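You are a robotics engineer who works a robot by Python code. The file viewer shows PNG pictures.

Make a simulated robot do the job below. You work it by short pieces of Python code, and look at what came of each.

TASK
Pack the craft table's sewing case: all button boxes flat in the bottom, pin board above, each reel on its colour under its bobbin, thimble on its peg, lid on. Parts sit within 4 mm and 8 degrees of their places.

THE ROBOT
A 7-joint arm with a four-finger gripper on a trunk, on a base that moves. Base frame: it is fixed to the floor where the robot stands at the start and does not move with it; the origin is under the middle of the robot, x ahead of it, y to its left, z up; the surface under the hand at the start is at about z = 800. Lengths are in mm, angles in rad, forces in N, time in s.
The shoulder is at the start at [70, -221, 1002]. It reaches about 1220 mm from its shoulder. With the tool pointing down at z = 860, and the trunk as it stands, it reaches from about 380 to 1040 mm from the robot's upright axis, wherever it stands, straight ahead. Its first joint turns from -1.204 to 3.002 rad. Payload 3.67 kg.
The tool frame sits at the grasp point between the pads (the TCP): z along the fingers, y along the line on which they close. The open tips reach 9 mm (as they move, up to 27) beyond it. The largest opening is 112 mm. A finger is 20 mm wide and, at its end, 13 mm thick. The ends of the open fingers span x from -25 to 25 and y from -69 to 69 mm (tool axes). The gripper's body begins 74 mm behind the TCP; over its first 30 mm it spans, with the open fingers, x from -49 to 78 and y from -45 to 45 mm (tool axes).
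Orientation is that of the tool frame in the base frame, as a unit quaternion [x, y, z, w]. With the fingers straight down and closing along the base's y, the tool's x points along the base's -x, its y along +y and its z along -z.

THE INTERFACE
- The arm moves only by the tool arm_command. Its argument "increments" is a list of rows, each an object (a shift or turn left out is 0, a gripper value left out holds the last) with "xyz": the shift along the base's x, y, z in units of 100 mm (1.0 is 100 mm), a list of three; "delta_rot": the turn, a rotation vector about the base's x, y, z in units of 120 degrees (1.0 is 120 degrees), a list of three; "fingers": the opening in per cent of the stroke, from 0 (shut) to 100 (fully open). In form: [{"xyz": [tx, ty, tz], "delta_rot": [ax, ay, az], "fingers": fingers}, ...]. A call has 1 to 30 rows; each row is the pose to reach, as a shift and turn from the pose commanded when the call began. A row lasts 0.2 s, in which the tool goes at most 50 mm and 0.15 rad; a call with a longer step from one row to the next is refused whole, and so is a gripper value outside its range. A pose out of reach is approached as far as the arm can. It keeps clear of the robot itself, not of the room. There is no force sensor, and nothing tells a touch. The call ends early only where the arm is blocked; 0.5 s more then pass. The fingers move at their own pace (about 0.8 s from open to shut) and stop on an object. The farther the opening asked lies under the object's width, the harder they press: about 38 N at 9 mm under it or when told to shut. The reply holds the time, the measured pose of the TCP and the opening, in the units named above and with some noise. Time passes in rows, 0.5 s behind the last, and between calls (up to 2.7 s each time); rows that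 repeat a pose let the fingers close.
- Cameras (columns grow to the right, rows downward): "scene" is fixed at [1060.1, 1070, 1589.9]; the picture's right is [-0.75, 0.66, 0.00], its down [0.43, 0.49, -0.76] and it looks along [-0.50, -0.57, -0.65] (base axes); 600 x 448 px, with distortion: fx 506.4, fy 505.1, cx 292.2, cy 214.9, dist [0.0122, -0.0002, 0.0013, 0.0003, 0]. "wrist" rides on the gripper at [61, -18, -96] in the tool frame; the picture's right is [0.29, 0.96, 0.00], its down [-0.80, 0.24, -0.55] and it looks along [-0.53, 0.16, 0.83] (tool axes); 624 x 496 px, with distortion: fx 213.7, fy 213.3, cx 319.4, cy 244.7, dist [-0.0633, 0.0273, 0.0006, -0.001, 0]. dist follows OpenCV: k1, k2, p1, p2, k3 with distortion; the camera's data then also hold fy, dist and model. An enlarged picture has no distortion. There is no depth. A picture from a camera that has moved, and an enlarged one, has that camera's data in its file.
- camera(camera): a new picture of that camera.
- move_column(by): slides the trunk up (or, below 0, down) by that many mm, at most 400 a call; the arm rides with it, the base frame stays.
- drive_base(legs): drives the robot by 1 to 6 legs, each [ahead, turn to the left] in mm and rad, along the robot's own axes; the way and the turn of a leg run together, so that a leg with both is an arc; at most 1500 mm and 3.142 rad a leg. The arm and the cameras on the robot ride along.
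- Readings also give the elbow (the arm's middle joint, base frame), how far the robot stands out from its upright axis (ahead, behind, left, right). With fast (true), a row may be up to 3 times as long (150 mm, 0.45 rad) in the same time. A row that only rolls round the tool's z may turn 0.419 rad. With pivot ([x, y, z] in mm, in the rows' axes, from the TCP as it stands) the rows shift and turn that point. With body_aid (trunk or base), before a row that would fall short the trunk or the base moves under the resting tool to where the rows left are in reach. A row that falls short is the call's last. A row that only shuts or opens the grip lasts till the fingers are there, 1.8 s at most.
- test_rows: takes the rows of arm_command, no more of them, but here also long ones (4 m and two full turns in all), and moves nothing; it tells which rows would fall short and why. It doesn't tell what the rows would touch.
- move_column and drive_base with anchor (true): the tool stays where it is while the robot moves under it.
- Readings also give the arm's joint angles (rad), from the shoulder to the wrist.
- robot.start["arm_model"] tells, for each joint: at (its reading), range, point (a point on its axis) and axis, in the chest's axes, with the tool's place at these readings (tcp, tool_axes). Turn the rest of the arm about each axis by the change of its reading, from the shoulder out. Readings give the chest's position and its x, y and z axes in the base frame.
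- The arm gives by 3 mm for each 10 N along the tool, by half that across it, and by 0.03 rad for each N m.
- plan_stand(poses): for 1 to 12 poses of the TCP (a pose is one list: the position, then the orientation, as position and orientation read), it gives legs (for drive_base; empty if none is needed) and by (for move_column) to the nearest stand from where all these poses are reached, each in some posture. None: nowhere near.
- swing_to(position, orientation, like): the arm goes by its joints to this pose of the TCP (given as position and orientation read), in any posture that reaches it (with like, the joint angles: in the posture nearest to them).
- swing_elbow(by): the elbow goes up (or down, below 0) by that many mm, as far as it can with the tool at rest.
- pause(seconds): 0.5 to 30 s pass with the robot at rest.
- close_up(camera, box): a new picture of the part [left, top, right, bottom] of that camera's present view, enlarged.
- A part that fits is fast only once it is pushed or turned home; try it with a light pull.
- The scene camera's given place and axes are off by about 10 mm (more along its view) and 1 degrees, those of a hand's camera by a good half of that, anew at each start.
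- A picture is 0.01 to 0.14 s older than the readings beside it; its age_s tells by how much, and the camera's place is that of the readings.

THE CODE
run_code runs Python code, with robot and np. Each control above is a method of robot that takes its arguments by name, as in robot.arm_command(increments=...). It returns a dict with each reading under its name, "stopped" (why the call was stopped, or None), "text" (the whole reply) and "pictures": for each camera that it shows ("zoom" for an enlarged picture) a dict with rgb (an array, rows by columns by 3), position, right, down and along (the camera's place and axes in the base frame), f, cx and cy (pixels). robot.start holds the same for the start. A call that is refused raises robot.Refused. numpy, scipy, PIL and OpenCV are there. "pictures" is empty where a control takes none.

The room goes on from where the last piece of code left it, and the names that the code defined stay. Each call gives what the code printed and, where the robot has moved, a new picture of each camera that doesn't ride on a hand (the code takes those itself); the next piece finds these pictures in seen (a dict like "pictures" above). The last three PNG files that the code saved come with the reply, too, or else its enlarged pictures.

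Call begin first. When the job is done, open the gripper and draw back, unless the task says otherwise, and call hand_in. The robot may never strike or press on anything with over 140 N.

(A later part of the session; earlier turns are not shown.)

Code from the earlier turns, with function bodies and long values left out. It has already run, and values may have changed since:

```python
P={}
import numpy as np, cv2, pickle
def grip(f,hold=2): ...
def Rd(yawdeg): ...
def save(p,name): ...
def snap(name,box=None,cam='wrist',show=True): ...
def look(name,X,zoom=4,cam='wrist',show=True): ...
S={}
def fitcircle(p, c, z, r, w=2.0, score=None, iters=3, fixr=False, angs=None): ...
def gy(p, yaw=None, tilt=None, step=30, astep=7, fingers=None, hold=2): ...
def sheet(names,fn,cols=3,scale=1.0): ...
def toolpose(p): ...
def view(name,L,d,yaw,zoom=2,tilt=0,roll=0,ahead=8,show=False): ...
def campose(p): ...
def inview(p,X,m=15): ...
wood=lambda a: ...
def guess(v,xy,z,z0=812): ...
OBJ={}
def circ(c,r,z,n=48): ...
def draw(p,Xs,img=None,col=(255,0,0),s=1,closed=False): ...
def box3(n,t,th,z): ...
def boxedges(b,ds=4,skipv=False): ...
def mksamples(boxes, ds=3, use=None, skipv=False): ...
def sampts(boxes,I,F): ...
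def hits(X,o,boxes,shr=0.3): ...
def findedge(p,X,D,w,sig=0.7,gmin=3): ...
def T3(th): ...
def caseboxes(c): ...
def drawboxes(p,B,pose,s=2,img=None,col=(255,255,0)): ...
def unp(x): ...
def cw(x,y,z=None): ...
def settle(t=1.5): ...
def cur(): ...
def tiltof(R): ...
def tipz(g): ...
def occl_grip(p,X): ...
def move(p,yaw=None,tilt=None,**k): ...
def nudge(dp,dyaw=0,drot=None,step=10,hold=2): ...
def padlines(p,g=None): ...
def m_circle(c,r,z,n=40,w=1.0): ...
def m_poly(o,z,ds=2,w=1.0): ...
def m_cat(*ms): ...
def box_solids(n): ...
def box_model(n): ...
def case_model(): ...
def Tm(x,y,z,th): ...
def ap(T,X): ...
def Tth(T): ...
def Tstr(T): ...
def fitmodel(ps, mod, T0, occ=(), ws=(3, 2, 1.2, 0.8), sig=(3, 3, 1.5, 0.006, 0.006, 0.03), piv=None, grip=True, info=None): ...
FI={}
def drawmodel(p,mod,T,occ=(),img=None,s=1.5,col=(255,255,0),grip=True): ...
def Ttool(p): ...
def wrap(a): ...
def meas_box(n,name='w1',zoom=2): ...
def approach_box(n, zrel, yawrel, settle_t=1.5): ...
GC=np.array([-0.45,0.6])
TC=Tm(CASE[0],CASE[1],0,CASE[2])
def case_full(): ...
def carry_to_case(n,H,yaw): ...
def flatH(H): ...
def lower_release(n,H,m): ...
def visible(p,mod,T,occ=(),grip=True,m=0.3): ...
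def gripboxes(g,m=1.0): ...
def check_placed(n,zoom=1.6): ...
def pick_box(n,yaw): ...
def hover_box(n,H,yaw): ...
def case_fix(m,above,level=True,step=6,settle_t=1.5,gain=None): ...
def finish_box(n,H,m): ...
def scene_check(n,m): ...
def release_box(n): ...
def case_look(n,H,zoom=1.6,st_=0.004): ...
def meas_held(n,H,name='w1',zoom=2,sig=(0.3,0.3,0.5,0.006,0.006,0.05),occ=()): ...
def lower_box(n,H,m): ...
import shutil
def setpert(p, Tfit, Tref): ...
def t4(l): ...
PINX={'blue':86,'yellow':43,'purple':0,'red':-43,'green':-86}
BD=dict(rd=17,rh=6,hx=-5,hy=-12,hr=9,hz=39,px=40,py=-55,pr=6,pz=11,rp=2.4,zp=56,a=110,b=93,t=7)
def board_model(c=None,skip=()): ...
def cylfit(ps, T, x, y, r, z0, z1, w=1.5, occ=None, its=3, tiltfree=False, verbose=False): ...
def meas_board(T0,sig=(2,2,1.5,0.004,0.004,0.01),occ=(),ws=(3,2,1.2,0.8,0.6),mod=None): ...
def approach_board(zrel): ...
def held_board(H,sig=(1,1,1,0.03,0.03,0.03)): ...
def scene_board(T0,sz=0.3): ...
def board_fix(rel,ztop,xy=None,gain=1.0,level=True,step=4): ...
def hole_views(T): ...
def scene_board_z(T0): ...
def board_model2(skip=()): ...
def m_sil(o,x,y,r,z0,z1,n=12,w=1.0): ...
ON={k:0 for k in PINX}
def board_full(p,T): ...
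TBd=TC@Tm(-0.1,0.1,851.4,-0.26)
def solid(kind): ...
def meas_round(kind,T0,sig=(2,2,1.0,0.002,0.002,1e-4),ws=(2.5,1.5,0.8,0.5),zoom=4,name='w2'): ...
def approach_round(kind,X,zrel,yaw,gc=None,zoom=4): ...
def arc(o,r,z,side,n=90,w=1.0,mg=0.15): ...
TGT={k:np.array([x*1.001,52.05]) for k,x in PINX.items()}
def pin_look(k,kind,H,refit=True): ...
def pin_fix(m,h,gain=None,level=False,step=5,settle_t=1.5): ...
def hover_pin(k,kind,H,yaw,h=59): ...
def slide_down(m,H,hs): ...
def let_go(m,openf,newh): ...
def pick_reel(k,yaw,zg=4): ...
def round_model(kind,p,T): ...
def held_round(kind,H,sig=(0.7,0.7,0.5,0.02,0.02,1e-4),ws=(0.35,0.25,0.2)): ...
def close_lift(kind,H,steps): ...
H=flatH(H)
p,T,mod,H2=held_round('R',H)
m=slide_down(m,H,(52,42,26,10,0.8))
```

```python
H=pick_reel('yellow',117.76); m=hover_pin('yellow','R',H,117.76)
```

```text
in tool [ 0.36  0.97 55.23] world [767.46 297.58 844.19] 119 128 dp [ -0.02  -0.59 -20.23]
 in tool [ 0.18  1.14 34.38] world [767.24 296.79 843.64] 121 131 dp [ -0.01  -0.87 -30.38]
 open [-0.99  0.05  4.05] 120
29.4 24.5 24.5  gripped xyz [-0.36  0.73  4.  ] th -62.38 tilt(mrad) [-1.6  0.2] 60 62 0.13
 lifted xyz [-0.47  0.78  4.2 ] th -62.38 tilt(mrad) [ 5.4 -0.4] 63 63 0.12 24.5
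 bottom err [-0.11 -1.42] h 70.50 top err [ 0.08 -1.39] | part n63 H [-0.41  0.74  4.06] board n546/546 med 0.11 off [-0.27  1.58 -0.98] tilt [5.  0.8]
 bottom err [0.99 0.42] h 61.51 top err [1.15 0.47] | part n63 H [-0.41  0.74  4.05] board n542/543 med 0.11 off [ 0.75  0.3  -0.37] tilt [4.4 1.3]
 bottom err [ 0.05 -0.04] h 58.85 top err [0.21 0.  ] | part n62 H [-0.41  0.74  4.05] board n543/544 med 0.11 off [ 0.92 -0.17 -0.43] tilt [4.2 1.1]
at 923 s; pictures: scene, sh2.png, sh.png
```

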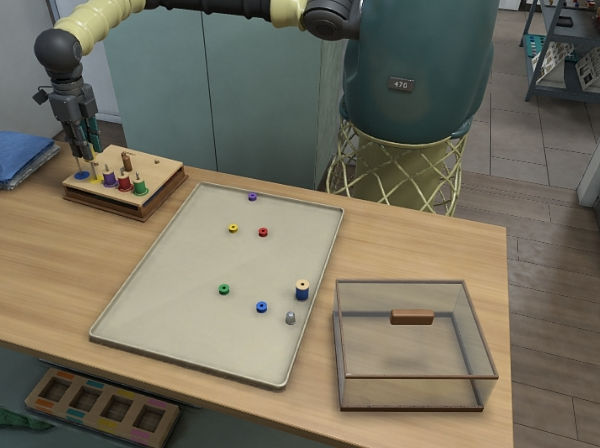

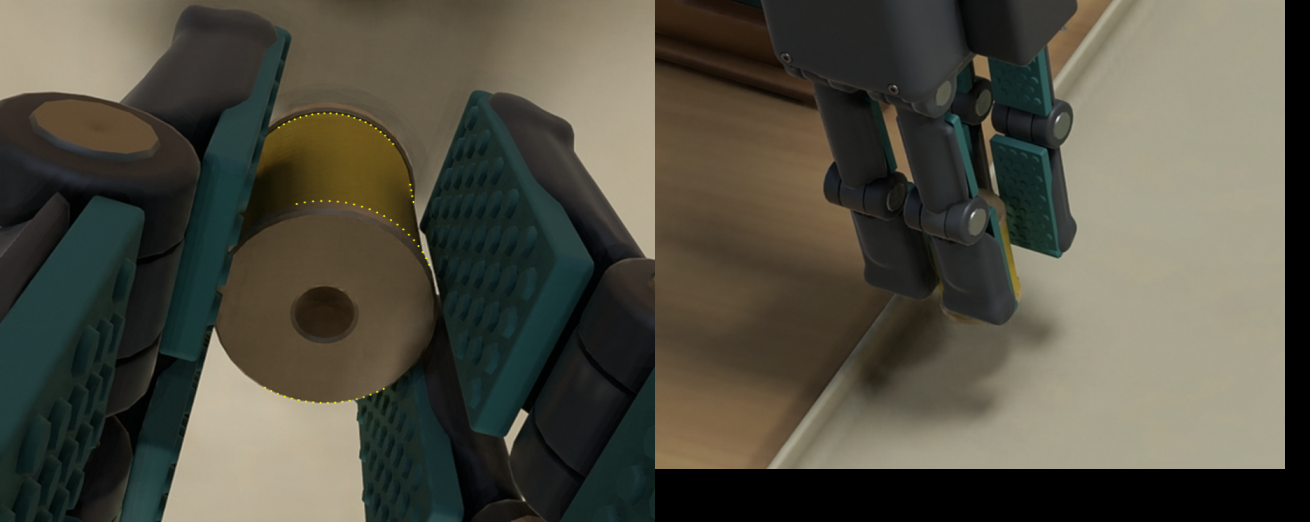

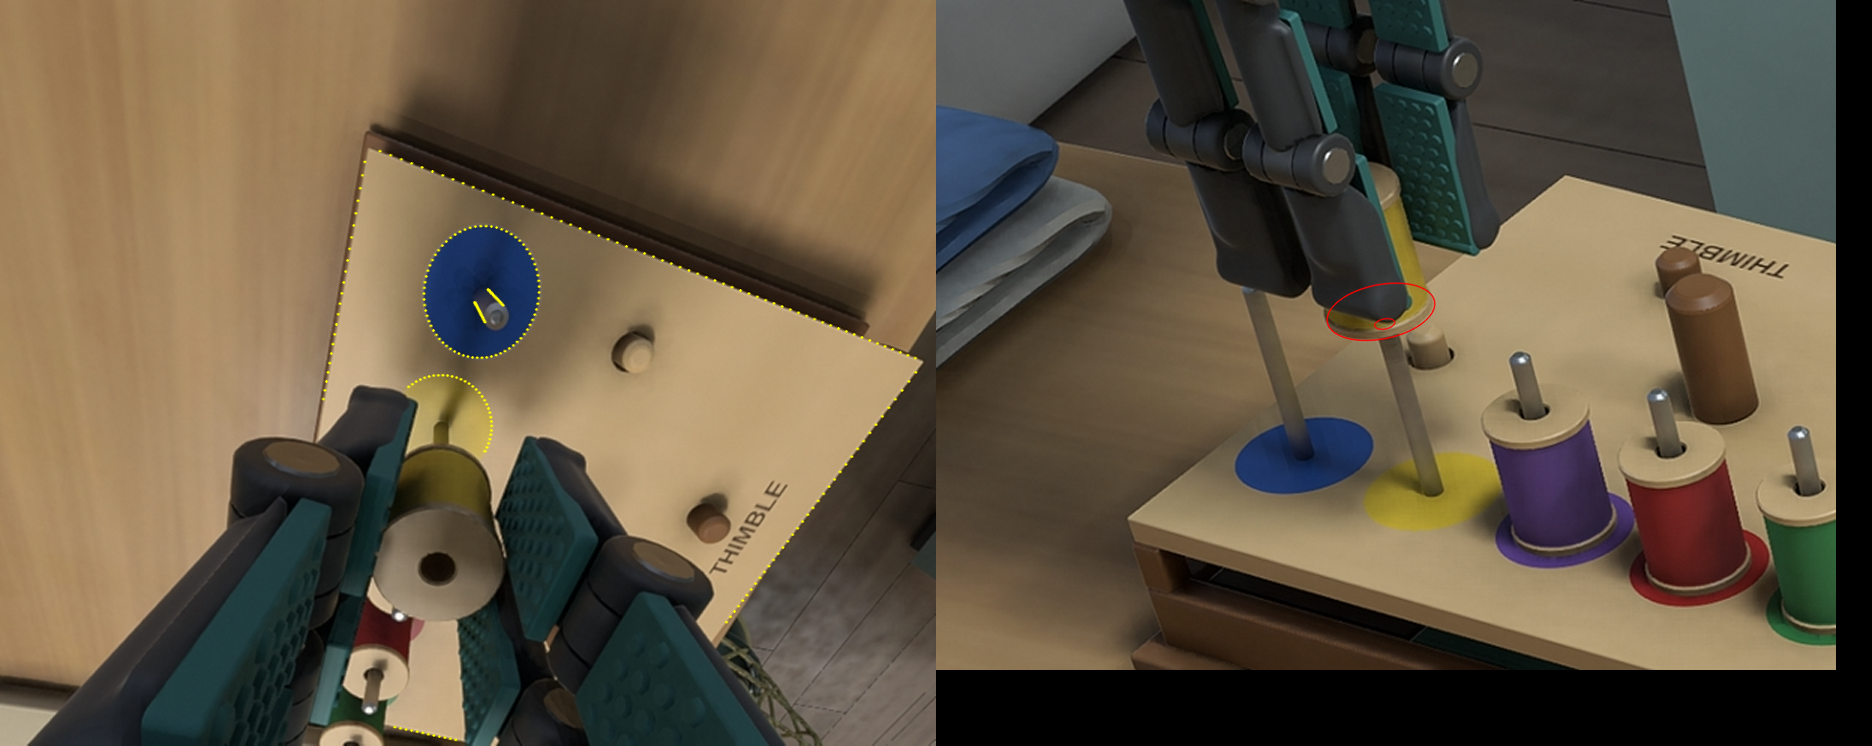

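```python
m=slide_down(m,H,(52,42,26,10,0.8)); let_go(m,31,38); shutil.copy('sh.png','sh3.png')
H=pick_reel('blue',117.76); m=hover_pin('blue','R',H,117.76)
```

```text
bottom err [-0.06 -0.22] h 52.29 top err [ 0.14 -0.16] | part n63 H [-0.41  0.75  4.07] board n527/528 med 0.12 off [ 0.01  0.85 -1.24] tilt [5.1 1.8]
 bottom err [ 0.06 -0.03] h 41.91 top err [0.26 0.04] | part n63 H [-0.41  0.74  4.06] board n513/514 med 0.13 off [ 0.05  1.66 -0.31] tilt [5.2 1.8]
 bottom err [ 0.25 -0.38] h 26.33 top err [ 0.43 -0.27] | part n59 H [-0.41  0.74  4.04] board n495/497 med 0.15 off [ 1.41  0.9  -0.73] tilt [4.7 2.9]
 bottom err [0.07 0.41] h 9.75 top err [0.25 0.48] | part n64 H [-0.41  0.74  4.02] board n471/476 med 0.19 off [-0.24 -0.41  0.34] tilt [4.9 2. ]
 bottom err [ 0.27 -0.17] h 0.44 top err [ 0.17 -0.08] | part n54 H [-0.33  0.73  3.88] board n443/451 med 0.21 off [-0.1   0.13  0.24] tilt [-2.6  2.3]
 in tool [-0.39 -0.   54.3 ] world [604.47 564.44 843.58] 122 129 dp [  0.72   0.33 -19.3 ]
 in tool [-0.15  1.16 35.77] world [604.49 563.15 843.18] 109 132 dp [ -0.27  -0.42 -31.77]
 open [-1.04  0.56  4.29] 110
29.3 24.8 24.4  gripped xyz [-0.4   0.74  4.28] th -62.01 tilt(mrad) [-0.5  1.4] 62 63 0.16
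 lifted xyz [-0.38  0.76  4.23] th -62.01 tilt(mrad) [-0.6  1.6] 60 63 0.12 24.4
 bottom err [ 0.12 -0.92] h 70.77 top err [ 0.07 -1.02] | part n56 H [-0.34  0.75  4.2 ] board n242/243 med 0.16 off [-1.57  0.1  -0.25] tilt [-1.4 -2.5]
 bottom err [ 0.35 -0.39] h 61.55 top err [ 0.31 -0.51] | part n56 H [-0.34  0.74  4.19] board n232/234 med 0.14 off [0.65 1.51 0.34] tilt [-1.  -3.1]
 bottom err [0.3  0.45] h 58.93 top err [0.29 0.35] | part n55 H [-0.34  0.74  4.2 ] board n233/234 med 0.15 off [ 0.02  0.73 -0.32] tilt [-0.3 -2.6]
 bottom err [ 0.17 -0.37] h 58.64 top err [ 0.1  -0.47] | part n56 H [-0.34  0.74  4.19] board n231/231 med 0.14 off [ 0.47  0.54 -0.52] tilt [-1.7 -2.5]
at 983 s; pictures: scene, sh3.png, sh2.png, sh.png
```

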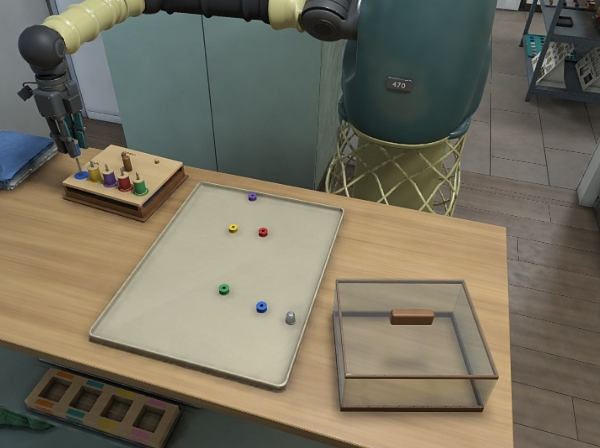

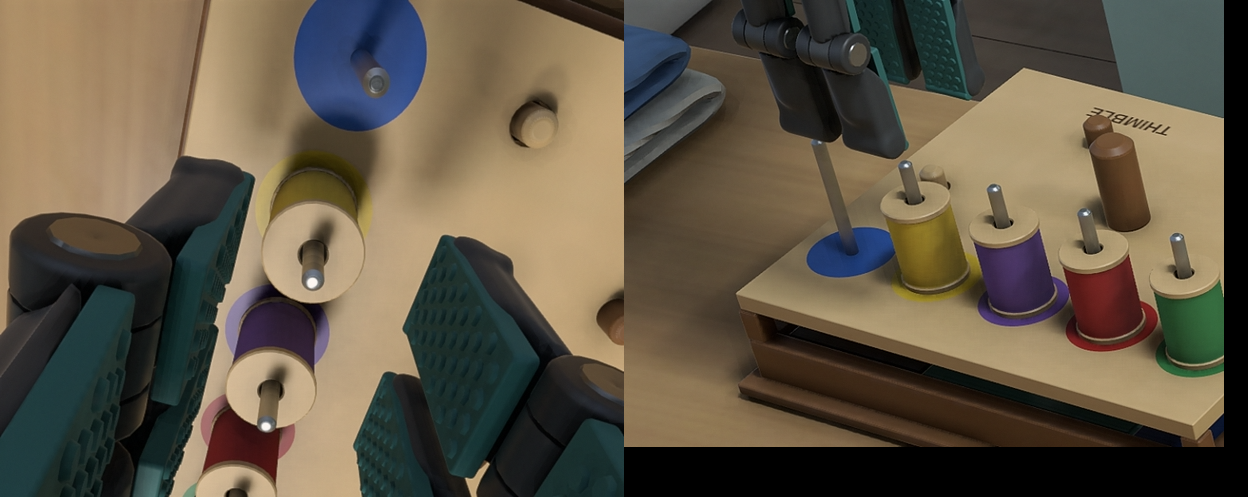

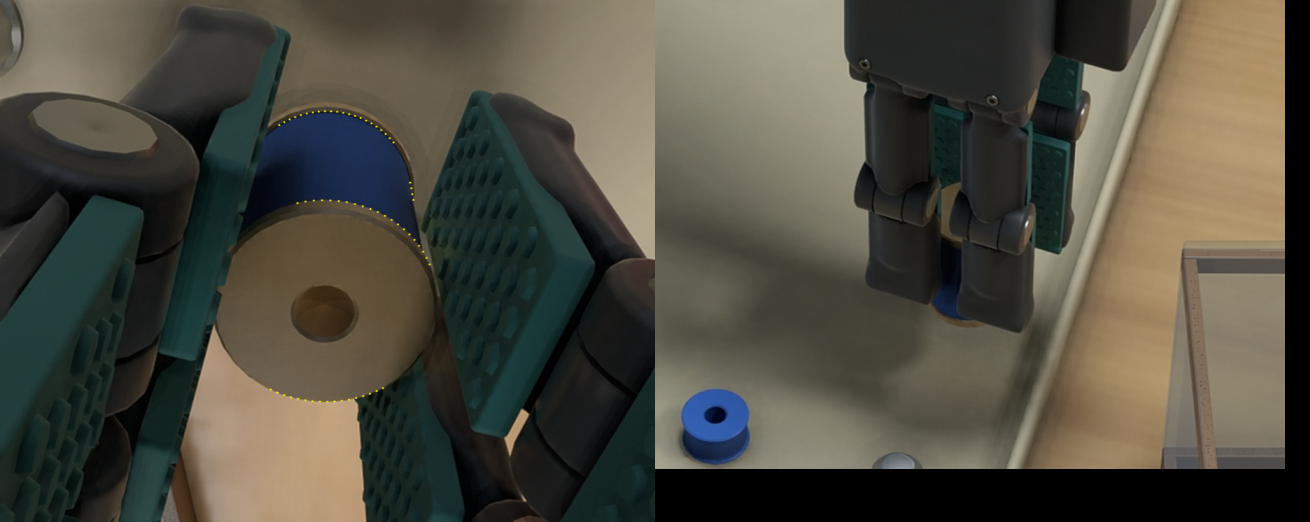

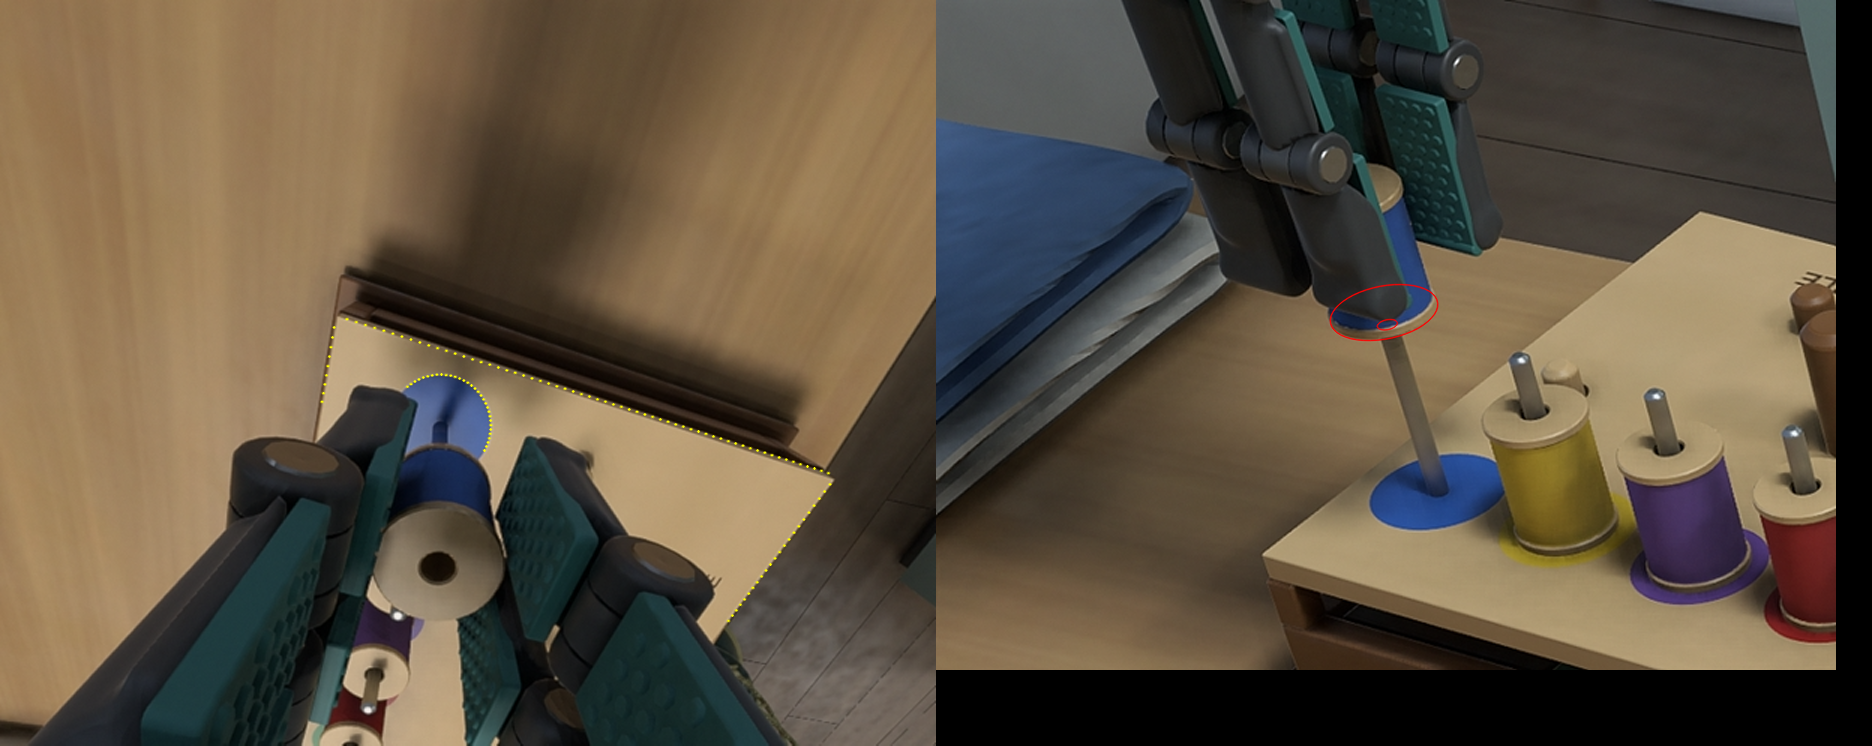

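```python
def slide_down(m,H,hs):
    k,kind=m['k'],m['kind']
    for h in hs:
        pin_fix(m,h,gain=0.5,step=4); m=pin_look(k,kind,H); S['m']=m
        assert abs(m['e'][2]-h)<1.5 and abs(m['H'][2,3]-H[2,3])<0.8 and np.linalg.norm(m['e'][:2])<1.8,'blocked?'
    return m
m=slide_down(m,H,(53,42,26,10,0.8)); let_go(m,31,38)
```

```text
bottom err [ 0.14 -0.27] h 53.09 top err [ 0.07 -0.36] | part n56 H [-0.35  0.75  4.21] board n222/223 med 0.16 off [-0.6  -0.02 -0.61] tilt [-1.9 -2.4]
 bottom err [0.08 0.51] h 41.83 top err [0.06 0.42] | part n58 H [-0.35  0.75  4.22] board n201/208 med 0.16 off [-0.16  0.63 -0.86] tilt [-0.6 -2.4]
 bottom err [0.05 0.32] h 26.31 top err [-0.02  0.19] | part n57 H [-0.36  0.76  4.24] board n171/179 med 0.20 off [0.22 0.53 0.15] tilt [-1.7 -3.3]
 bottom err [-1.89 -0.99] h 8.89 top err [-1.95 -1.13] | part n62 H [-0.33  0.74  4.16] board n173/180 med 0.08 off [ 0.94  0.14 -0.12] tilt [-1.5 -3.7]
Traceback (most recent call last):
  File "code83", line 8, in <module>
    m=slide_down(m,H,(53,42,26,10,0.8)); let_go(m,31,38)
  File "code83", line 6, in slide_down
    assert abs(m['e'][2]-h)<1.5 and abs(m['H'][2,3]-H[2,3])<0.8 and np.linalg.norm(m['e'][:2])<1.8,'blocked?'
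           ^^^^^^^^^^^^^^^^^^^^^^^^^^^^^^^^^^^^^^^^^^^^^^^^^^^^^^^^^^^^^^^^^^^^^^^^^^^^^^^^^^^^^^^
AssertionError: blocked?
at 994 s; pictures: scene, 1657_zoom.png, 1663_zoom.png, 1665_zoom.png
```

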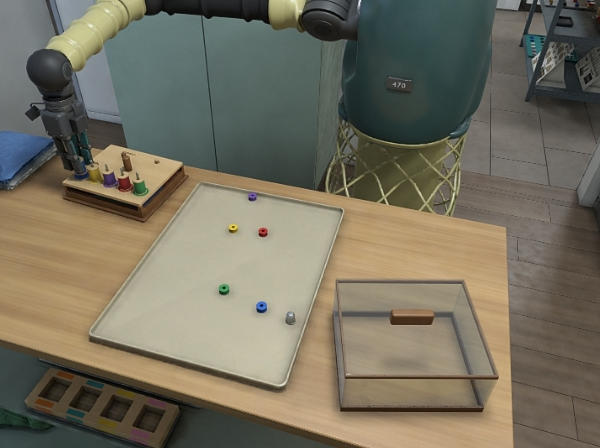

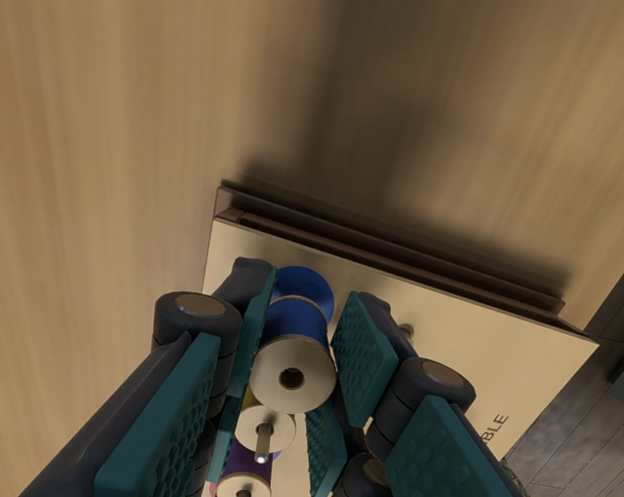

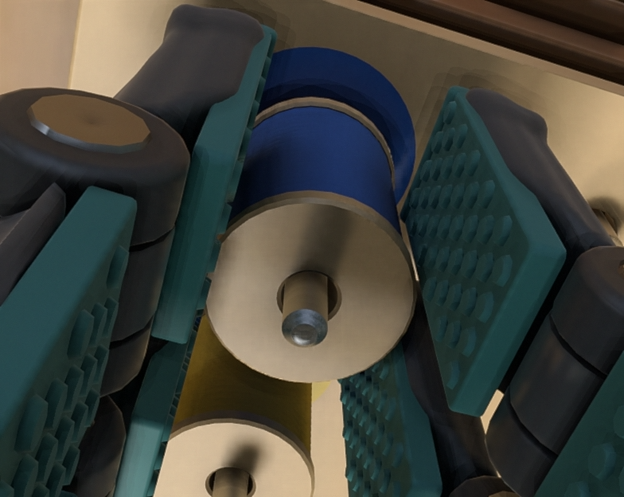

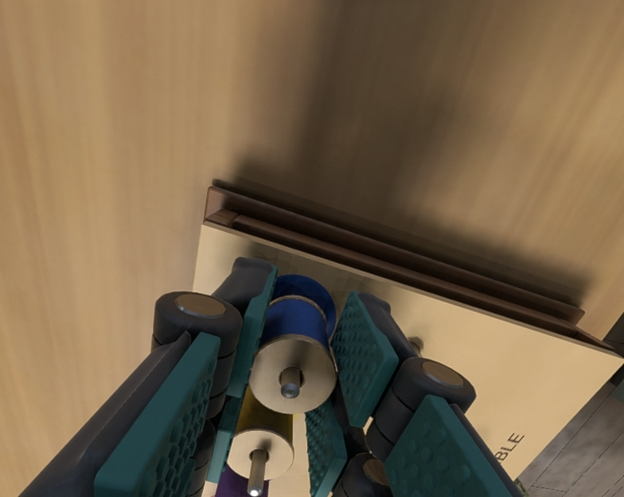

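```python
nudge([0,0,-8.8],step=3); settle(1.2)
p,T,mod,H2=held_round('R',H); print(Tstr(H2),T[2,3]-38-851.4)
let_go(S['m'],31,38)
grip(100,3)
view('i1',ap(TBd,[0,35,25]),200,117.76,1.7,ahead=22); view('i2',ap(TBd,[0,35,25]),200,27.76,1.7,ahead=22); view('i3',ap(TBd,[0,35,25]),200,-62.24,1.7,ahead=22)
sheet(['i1','i2','i3'],'sh2.png',3,0.8)
```

```text
xyz [-0.29  0.72  4.08] th -62.01 tilt(mrad) [-0.5  2.2] 1.4929911089757297
i1 err [ 0.26  0.15 -1.8 ] [ 3.2 -0.5 -5.1] [ 2.58   1.562  0.627  1.895 -1.543 -1.628 -1.19 ] 1152.5
i2 err [-1.23 -1.59 -1.99] [-2.2 -2.8 -2. ] [ 2.585  1.6    0.646  1.937 -1.566 -1.663  0.396] 1151.9
i3 err [-0.87 -2.39 -0.9 ] [ 0.9  5.5 -1.2] [ 2.569  1.562  0.637  1.937 -1.536 -1.63   1.99 ] 1151.9
at 1016 s; pictures: scene, sh.png, sh2.png
```

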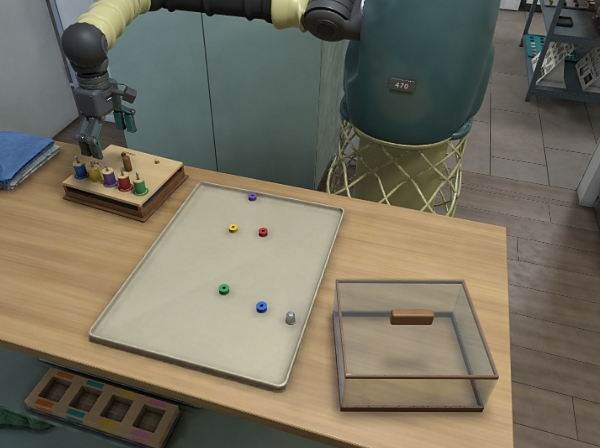

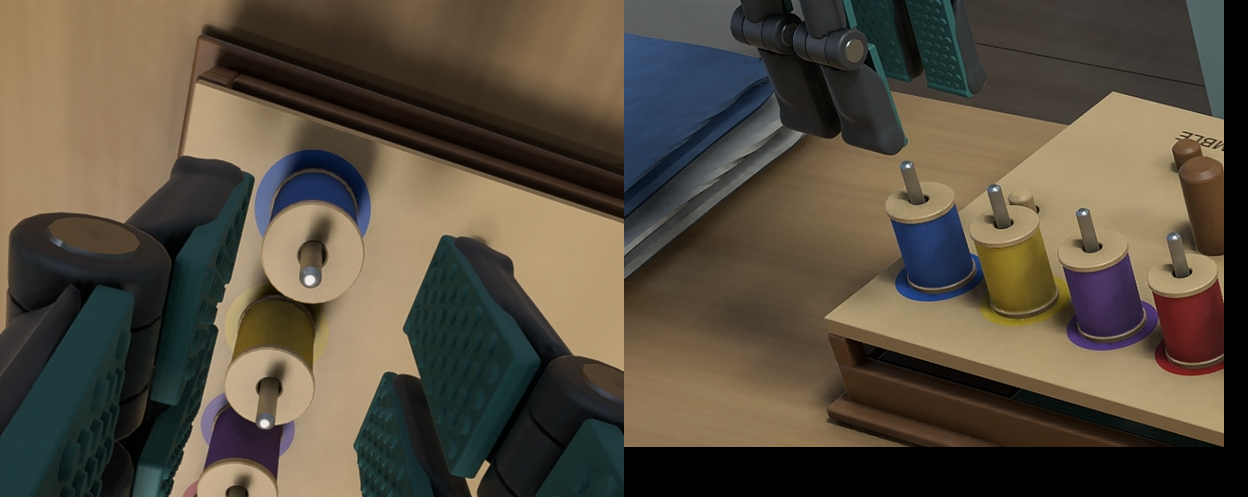

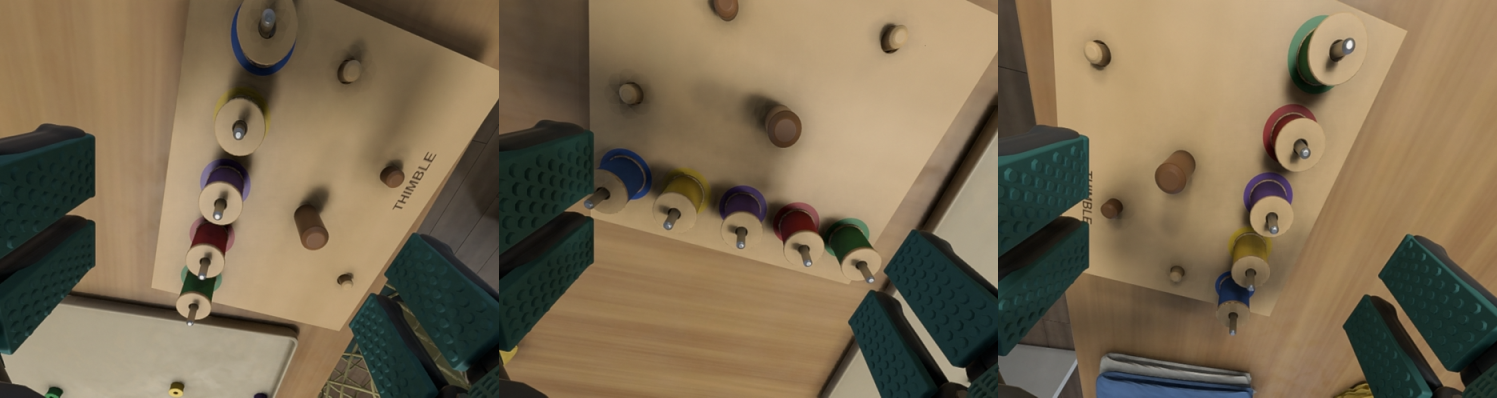

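```python
def cylhit(X,o,x,y,r,z0,z1):
    d=o-X; dz=np.where(np.abs(d[:,2])<1e-9,1e-9,d[:,2]); ta=np.clip((z0-X[:,2])/dz,0,1); tb=np.clip((z1-X[:,2])/dz,0,1); lo,hi=np.minimum(ta,tb),np.maximum(ta,tb)
    q=X[:,:2]-[x,y]; t=np.clip(-(q*d[:,:2]).sum(1)/((d[:,:2]**2).sum(1)+1e-9),lo,hi)
    return (np.linalg.norm(q+d[:,:2]*t[:,None],axis=1)<r)&(hi>lo)
RP={k:TGT[k].copy() for k in PINX}; BPn={k:TGT[k].copy() for k in PINX}; THIM=[False]
def shift(m,c): return (m[0]+np.array(c),m[1],m[2])
def board_full(p,T,reels=True):
    o=ap(np.linalg.inv(T),campose(p)[0]); c=BD; a,b=c['a'],c['b']; parts=[]; cyl=[]
    X,D,W=m_poly(np.array([[-a,-b],[a,-b],[a,b],[-a,b]]),0,3,0.5)
    out=((np.abs(X[:,0])>a-.01)&(o[0]*np.sign(X[:,0])>a-6))|((np.abs(X[:,1])>b-.01)&(o[1]*np.sign(X[:,1])>b-6)); parts.append(('edge',(X[~out],D[~out],W[~out])))
    for k,x in PINX.items():
        x,y=TGT[k]; parts.append(('disc',m_circle((x,y),c['rd'],0.1,72,0.8)))
        if ON[k]<50: parts.append(('pin'+k,m_sil(o,x,y,2.6,ON[k]+3,54,max(3,int((51-ON[k])/1.5)))))
        cyl.append(('pin'+k,x,y,3.3,ON[k]+0.01,56.5))
        if ON[k]>0:
            oo=o-[*RP[k],38]; cyl.append(('reel'+k,*RP[k],14.2,0,38))
            if reels: parts.append(('reel'+k,shift(m_cat(arc(oo,13.42,-0.25,'far',72),arc(oo,13.45,-2.3,'near',72,mg=0.25)),[*RP[k],38])))
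        if ON[k]>40: cyl.append(('bob'+k,*BPn[k],11.2,38.01,49.2))
    parts.append(('handle',m_sil(o,c['hx'],c['hy'],8.88,4,35,12,0.7))); cyl.append(('handle',c['hx'],c['hy'],9.8,0,40))
    if not THIM[0]: parts.append(('peg',m_sil(o,*TGT['T'],5.97,2,8,4,0.7)))
    cyl.append(('peg',*TGT['T'],10.5 if THIM[0] else 6.8,0,23 if THIM[0] else 12))
    for h in[(85,0),(-51,-68)]: cyl.append(('dowel',*h,6,0,11))
    ms=[]
    for n,(X,D,W) in parts:
        v=np.ones(len(X),bool)
        for cn,*cy in cyl:
            if cn!=n and len(X) and not(n.startswith('pin') and cn[:4]=='reel' and cn[4:]==n[3:]): v&=~cylhit(X,o,*cy)
        ms.append((X[v],D[v],W[v]))
    return dict(m=m_cat(*ms),B=[])
Is=[P[n] for n in('i1','i2','i3')]
for p in Is:
    p.pop('pert',None); T=fitmodel(p,board_full(p,TBd,False),TBd,sig=(2,2,1.0,0.003,0.003,0.006),piv=ap(TBd,[0,40,20]),ws=(3,2,1.2,0.8,0.6)); print(Tstr(np.linalg.inv(TC)@T),FI); setpert(p,T,TBd)
for k in PINX:
    r=[]
    for p in Is:
        T0=TBd@Tm(*RP[k],38,0); oo=ap(np.linalg.inv(T0),campose(p)[0]); mod=dict(m=m_cat(arc(oo,13.42,-0.25,'far',72),arc(oo,13.45,-2.3,'near',72,mg=0.25)),B=[[-3.3,-3.3,0,3.3,3.3,18]])
        try:
            T=fitmodel(p,mod,T0,sig=(1,1,0.02,1e-4,1e-4,1e-4),ws=(1.2,0.8,0.5))
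            if FI['inl']>25: r.append((np.linalg.inv(TBd)@T)[:2,3])
        except Exception as e: pass
    print(k,(np.array(r)-TGT[k]).round(2).tolist()); RP[k]=np.mean(r,0)
p=Is[0]; save(drawmodel(p,board_full(p,TBd),TBd,s=2),'sh.png')
```

```text
xyz [ -2.41   0.48 850.9 ] th -0.29 tilt(mrad) [-0.6  0. ] {'n': 449, 'inl': 443, 'med': 0.09, 'sd': array([0.06, 0.08, 0.2 , 1.64, 1.51, 0.65])}
xyz [ -0.48  -0.27 850.7 ] th -0.19 tilt(mrad) [-1.2  0. ] {'n': 440, 'inl': 438, 'med': 0.1, 'sd': array([0.07, 0.07, 0.17, 1.57, 1.52, 0.98])}
xyz [  1.03  -0.12 851.12] th -0.26 tilt(mrad) [-1.2 -0.1] {'n': 423, 'inl': 421, 'med': 0.11, 'sd': array([0.05, 0.06, 0.19, 1.4 , 1.38, 0.85])}
blue [[-0.51, -0.41], [-0.43, -0.56], [-0.39, -0.5]]
yellow [[0.03, -0.19], [0.31, 0.99], [1.04, 0.43]]
purple [[-0.38, -0.42], [-0.62, 0.66], [0.23, 0.03]]
red [[-0.64, 0.31], [-0.21, 0.44]]
green [[-0.52, 0.37], [-0.21, 0.33]]
at 1016 s; pictures: sh.png
```

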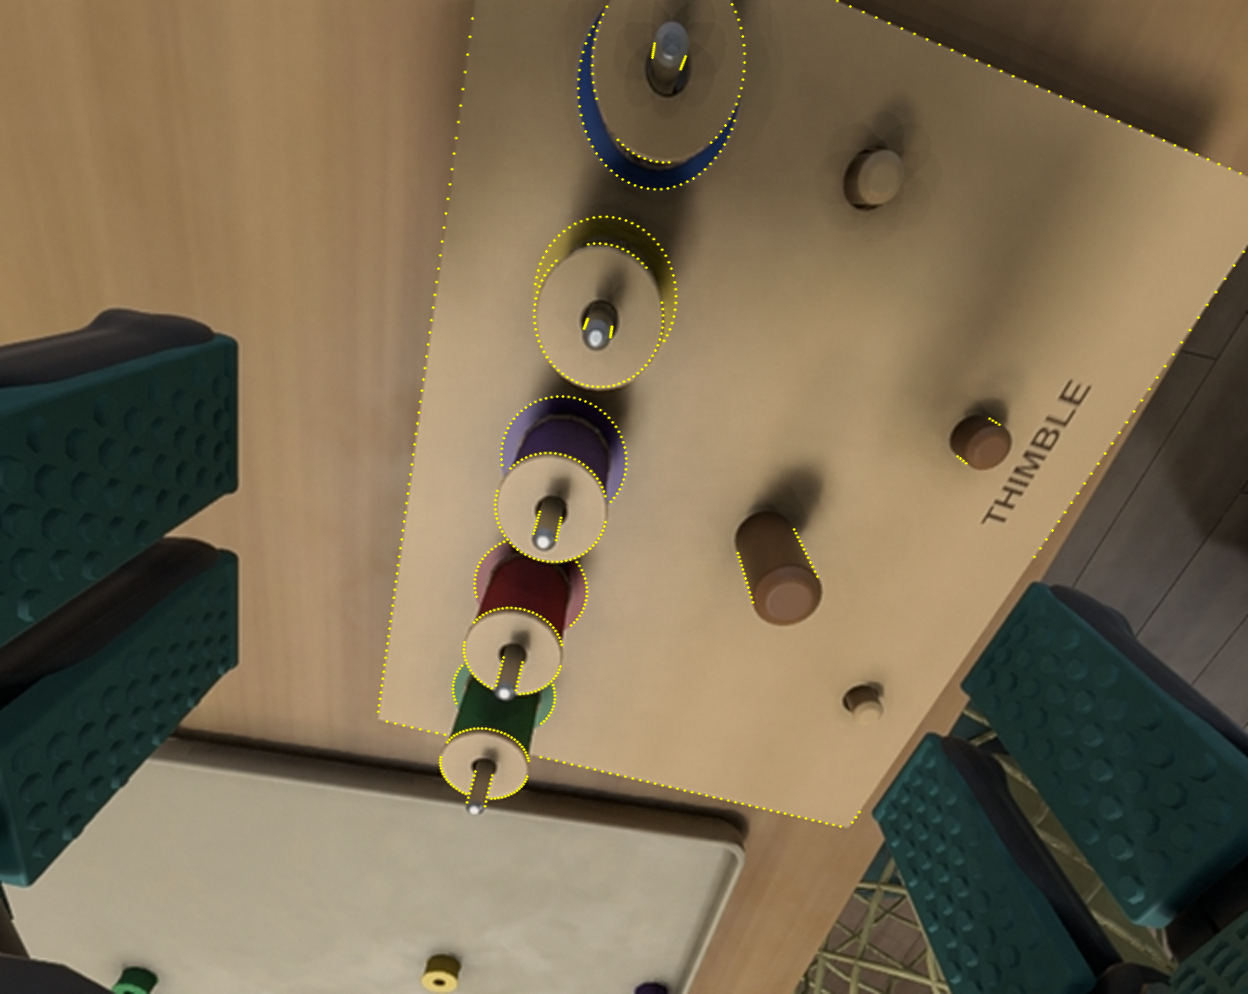

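```python
RP={k:TGT[k].copy() for k in PINX}
_bf=board_full
def board_full(p,T): return _bf(p,T,False)
def down_bobbin(k,yaw,zg=17.7,gc=None):
    gc=GC if gc is None else np.array(gc)
    X=OBJ['B_'+k].copy(); X[2]=816.7; c=X-Rd(yaw).apply([*gc,0])
    gy([*S['cp'][:2],max(S['cp'][2],975)],fingers=30,step=20); gy([*c[:2],975],yaw); gy([*c[:2],880],yaw,step=15); settle(2)
    X=approach_round('B',X,42,yaw,gc); X=approach_round('B',X,zg+4,yaw,gc);  X=approach_round('B',X,zg,yaw,gc)
    p,T,mod=meas_round('B',Tm(*X,0)); H=np.linalg.inv(Ttool(p))@T; print(' open',H[:3,3].round(2),FI['inl'],FI['n'],FI['med'],'world',T[:3,3].round(2))
    s=look('s1',T[:3,3],8,cam='scene',show=False)
    sheet([drawmodel(p,mod,T),cv2.resize(s['rgb'],None,fx=1.5,fy=1.5)],'sh.png',2); return H
H=down_bobbin('green',117.76)
```

```text
in tool [-0.7   0.8  62.46] world [715.18 452.53 816.54] 114 148 dp [ -0.26   0.27 -20.46]
 in tool [-0.88  1.75 44.02] world [715.53 453.66 815.41] 107 149 dp [ -1.11  -0.04 -22.32]
 in tool [-0.99  0.27 21.51] world [715.36 453.15 814.42] 97 148 dp [-0.07  0.53 -3.81]
 open [-0.47  0.19 18.1 ] 97 152 0.59 world [714.96 452.97 814.26]
at 1035 s; pictures: scene, sh.png
```

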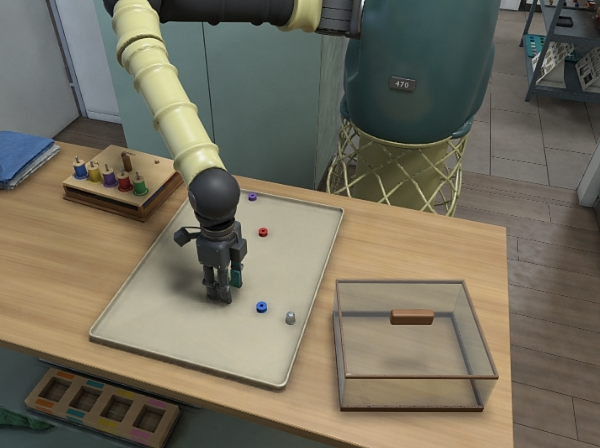

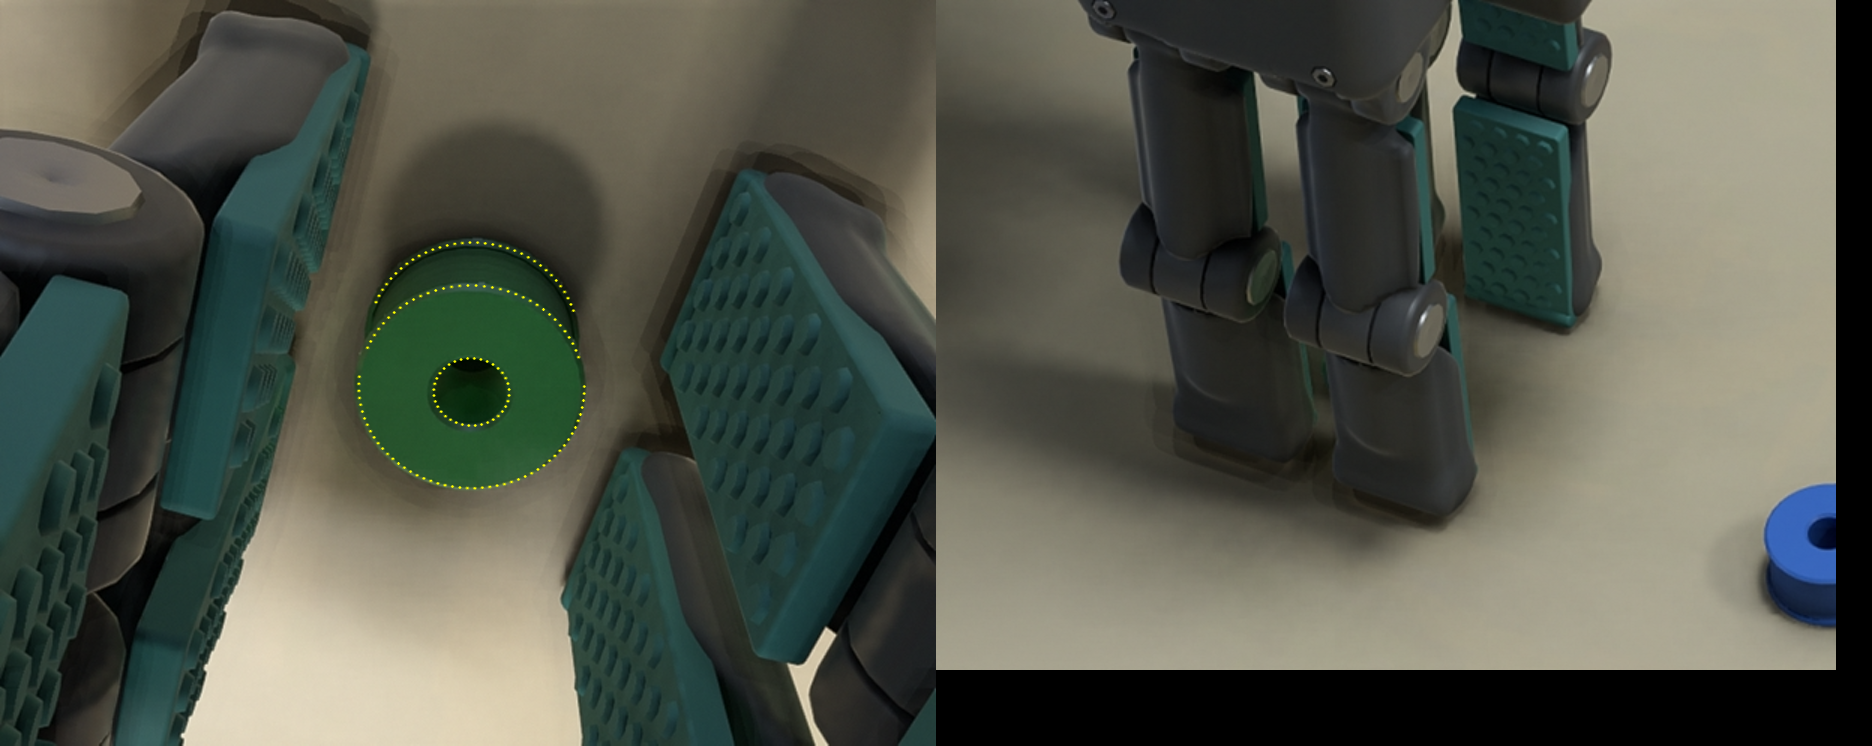

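```python
nudge([0,0,2.0]); settle(1.5)
p=look('w2',[715.2,453,813],9,show=False); print(toolpose(p)[0])
g=np.clip((p['rgb']/255.)**0.6*255,0,255).astype(np.uint8)
c,r,q=fitcircle(p,(715.2,453),816.7,10.3,1.5,angs=np.arange(117.76-80,117.76+80,4)); print('far arc',c,r,q)
c2,r2,q2=fitcircle(p,c,816.7,3.5,0.8); print('hole',c2,r2,q2)
p2=dict(p); p2['rgb']=g
sheet([cv2.resize(g,None,fx=1.4,fy=1.4),draw(p2,[circ(c,r,816.7),circ(c,r,805.6),circ(c,3.5,816.7)],s=1.4)],'sh.png',2)
```

```text
[715.106 452.974 833.001]
far arc [715.849 452.423] 9.59935720122377 0.675
hole [716.436 451.632] 3.348402596974715 1.0
at 1037 s; pictures: scene, sh.png
```

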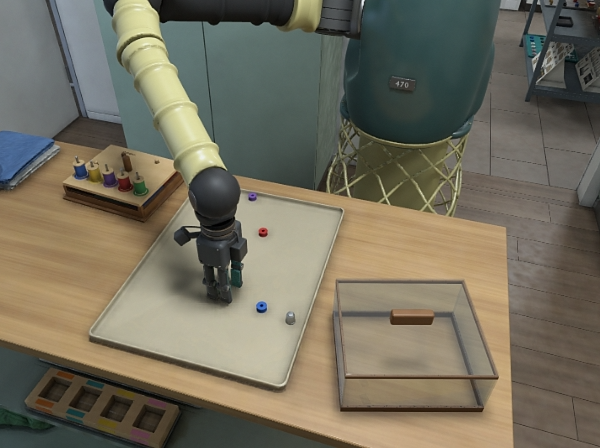

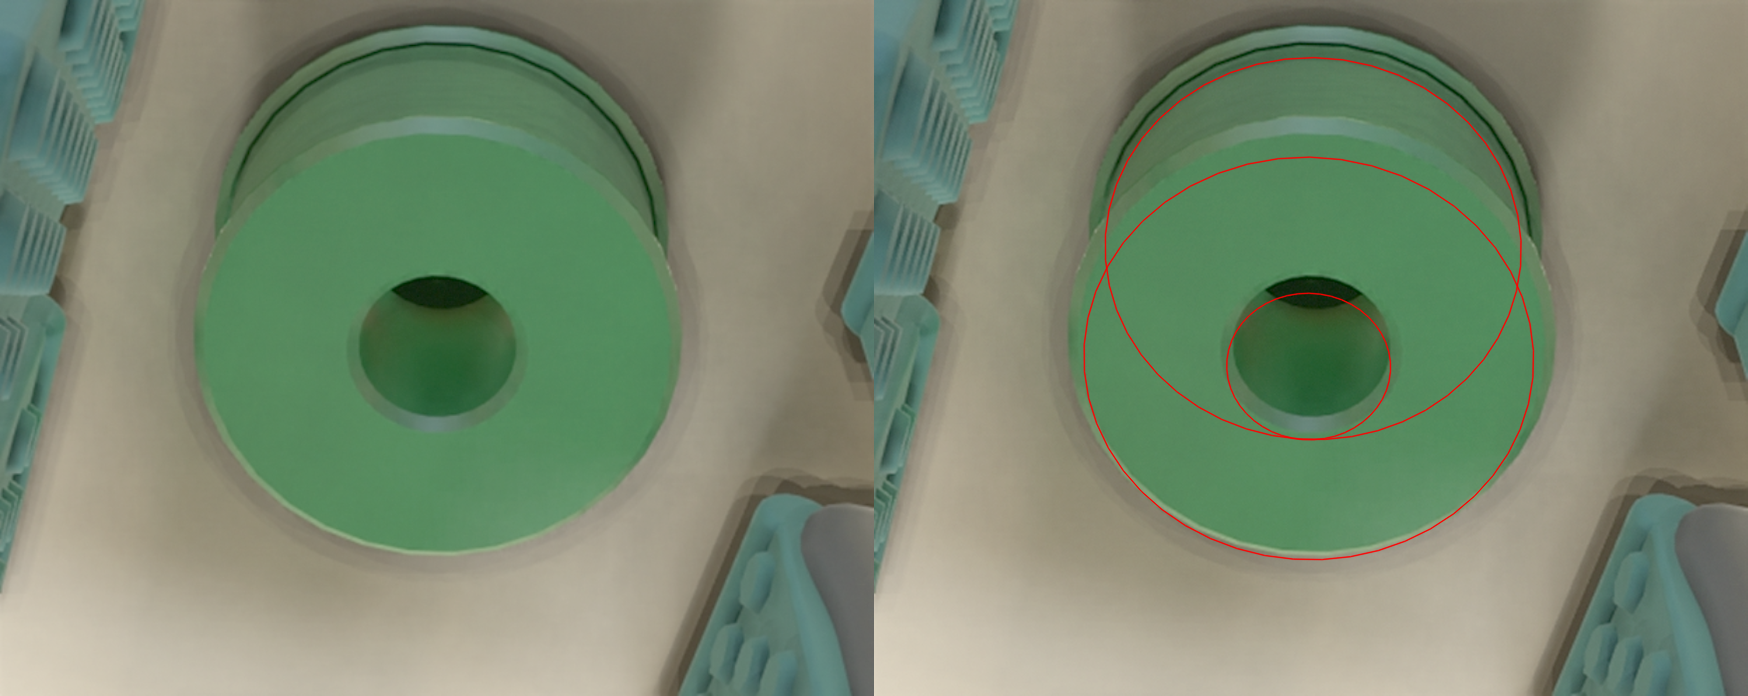

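```python
def round_model(kind,p,T):
    o=ap(np.linalg.inv(T),campose(p)[0])
    if kind=='R':
        ms=[arc(o,13.42,-0.25,'far'),arc(o,13.45,-2.3,'near'),arc(o,12.7,-35.4,'near',w=1.0,mg=0.4),m_sil(o,0,0,12.7,-33,-10,12,0.8)]
    elif kind=='B':
        ms=[arc(o,10.4,-0.35,'far',mg=0.0),arc(o,10.45,-10.7,'near',w=0.7),m_circle((0,0),3.39,-0.4,36,0.7)]
    return dict(m=m_cat(*ms),B=[])
def meas_bob(X): return meas_round('B',Tm(X[0],X[1],816.7,0),sig=(2,2,0.15,0.002,0.002,1e-4),ws=(2.5,1.5,0.8,0.4,0.25))
def approach_bob(X,zrel,yaw,gc):
    p,T,mod=meas_bob(X); t,R=toolpose(p); Rw=Rd(yaw); want=T[:3,3]-Rw.apply([*gc,zrel]); dp=want-t; dr=(Rw*R.inv()).as_rotvec()
    print(' in tool',(np.linalg.inv(Ttool(p))@T)[:3,3].round(2),'world',T[:3,3].round(2),FI['inl'],FI['n'],FI['med'],'dp',dp.round(2)); assert np.abs(dp[:2]).max()<6 and FI['inl']>25
    nudge(dp,drot=dr*(np.linalg.norm(dr)>0.005),step=8); settle(1.5); return T[:3,3]
X=approach_bob([715.5,452.7],17.5,117.76,GC)
p,T,mod=meas_bob(X); H=np.linalg.inv(Ttool(p))@T; print(Tstr(H),FI,toolpose(p)[0]); save(drawmodel(p,mod,T),'sh.png')
assert np.abs(H[:2,3]-GC).max()<1.2
H=close_lift('B',H,(21,15,9))
```

```text
in tool [ 1.62 -0.51 16.43] world [716.34 451.84 816.57] 92 115 0.22 dp [ 1.97 -1.26  1.07]
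xyz [-1.74  1.13 19.1 ] th -62.34 tilt(mrad) [-2.3  0.5] {'n': 107, 'inl': 100, 'med': 0.26, 'sd': array([0.07, 0.06, 0.13, 1.98, 1.98, 0.1 ])} [716.661 450.913 835.839]
Traceback (most recent call last):
  File "code88", line 16, in <module>
    assert np.abs(H[:2,3]-GC).max()<1.2
           ^^^^^^^^^^^^^^^^^^^^^^^^^^^^
AssertionError
at 1039 s; pictures: scene, sh.png
```

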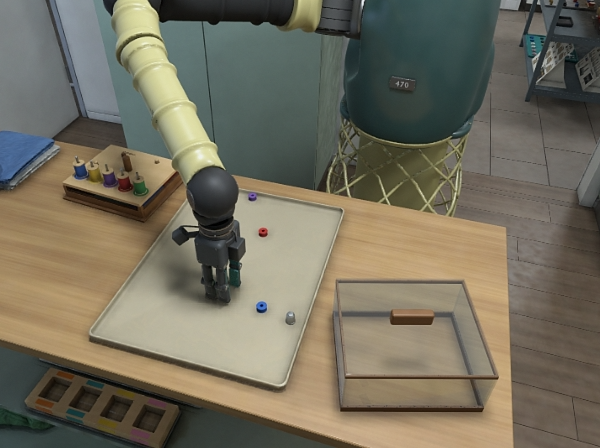

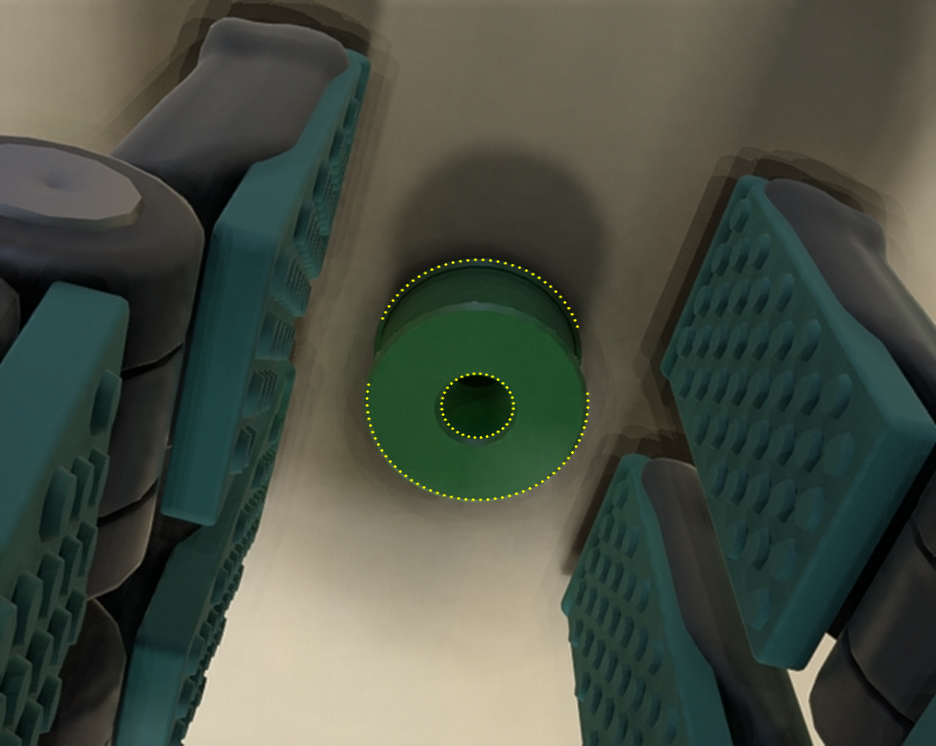

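```python
def centre_bob(X,yaw,gc,zg=18.0):
    for i in range(5):
        p,T,mod=meas_bob(X); X=T[:3,3]; H=np.linalg.inv(Ttool(p))@T; e=H[:3,3]-[*gc,zg]; print(' open',H[:3,3].round(2),FI['inl'],FI['n'],FI['med'])
        assert FI['inl']>25 and np.abs(e[:2]).max()<5
        if np.abs(e[:2]).max()<0.7 and -0.9<e[2]<1.0: return H
        nudge(toolpose(p)[1].apply(e*[0.7,0.7,0.85]),step=4); settle(1.5)
    assert np.abs(e[:2]).max()<1.2 and -1.2<e[2]<1.6
    return H
H=centre_bob(X,117.76,GC); H=close_lift('B',H,(21,15,9))
```

```text
open [-1.74  1.13 19.1 ] 102 108 0.26
 open [-0.23  0.69 17.55] 106 118 0.32
23.6 17.9 17.6  gripped xyz [-0.98  0.52 17.61] th -62.22 tilt(mrad) [0.4 0.3] 19 24 0.32
 lifted xyz [-0.46  0.75 17.38] th -62.22 tilt(mrad) [-3.   0.7] 36 36 0.08 17.6
at 1048 s; pictures: scene, sh2.png
```

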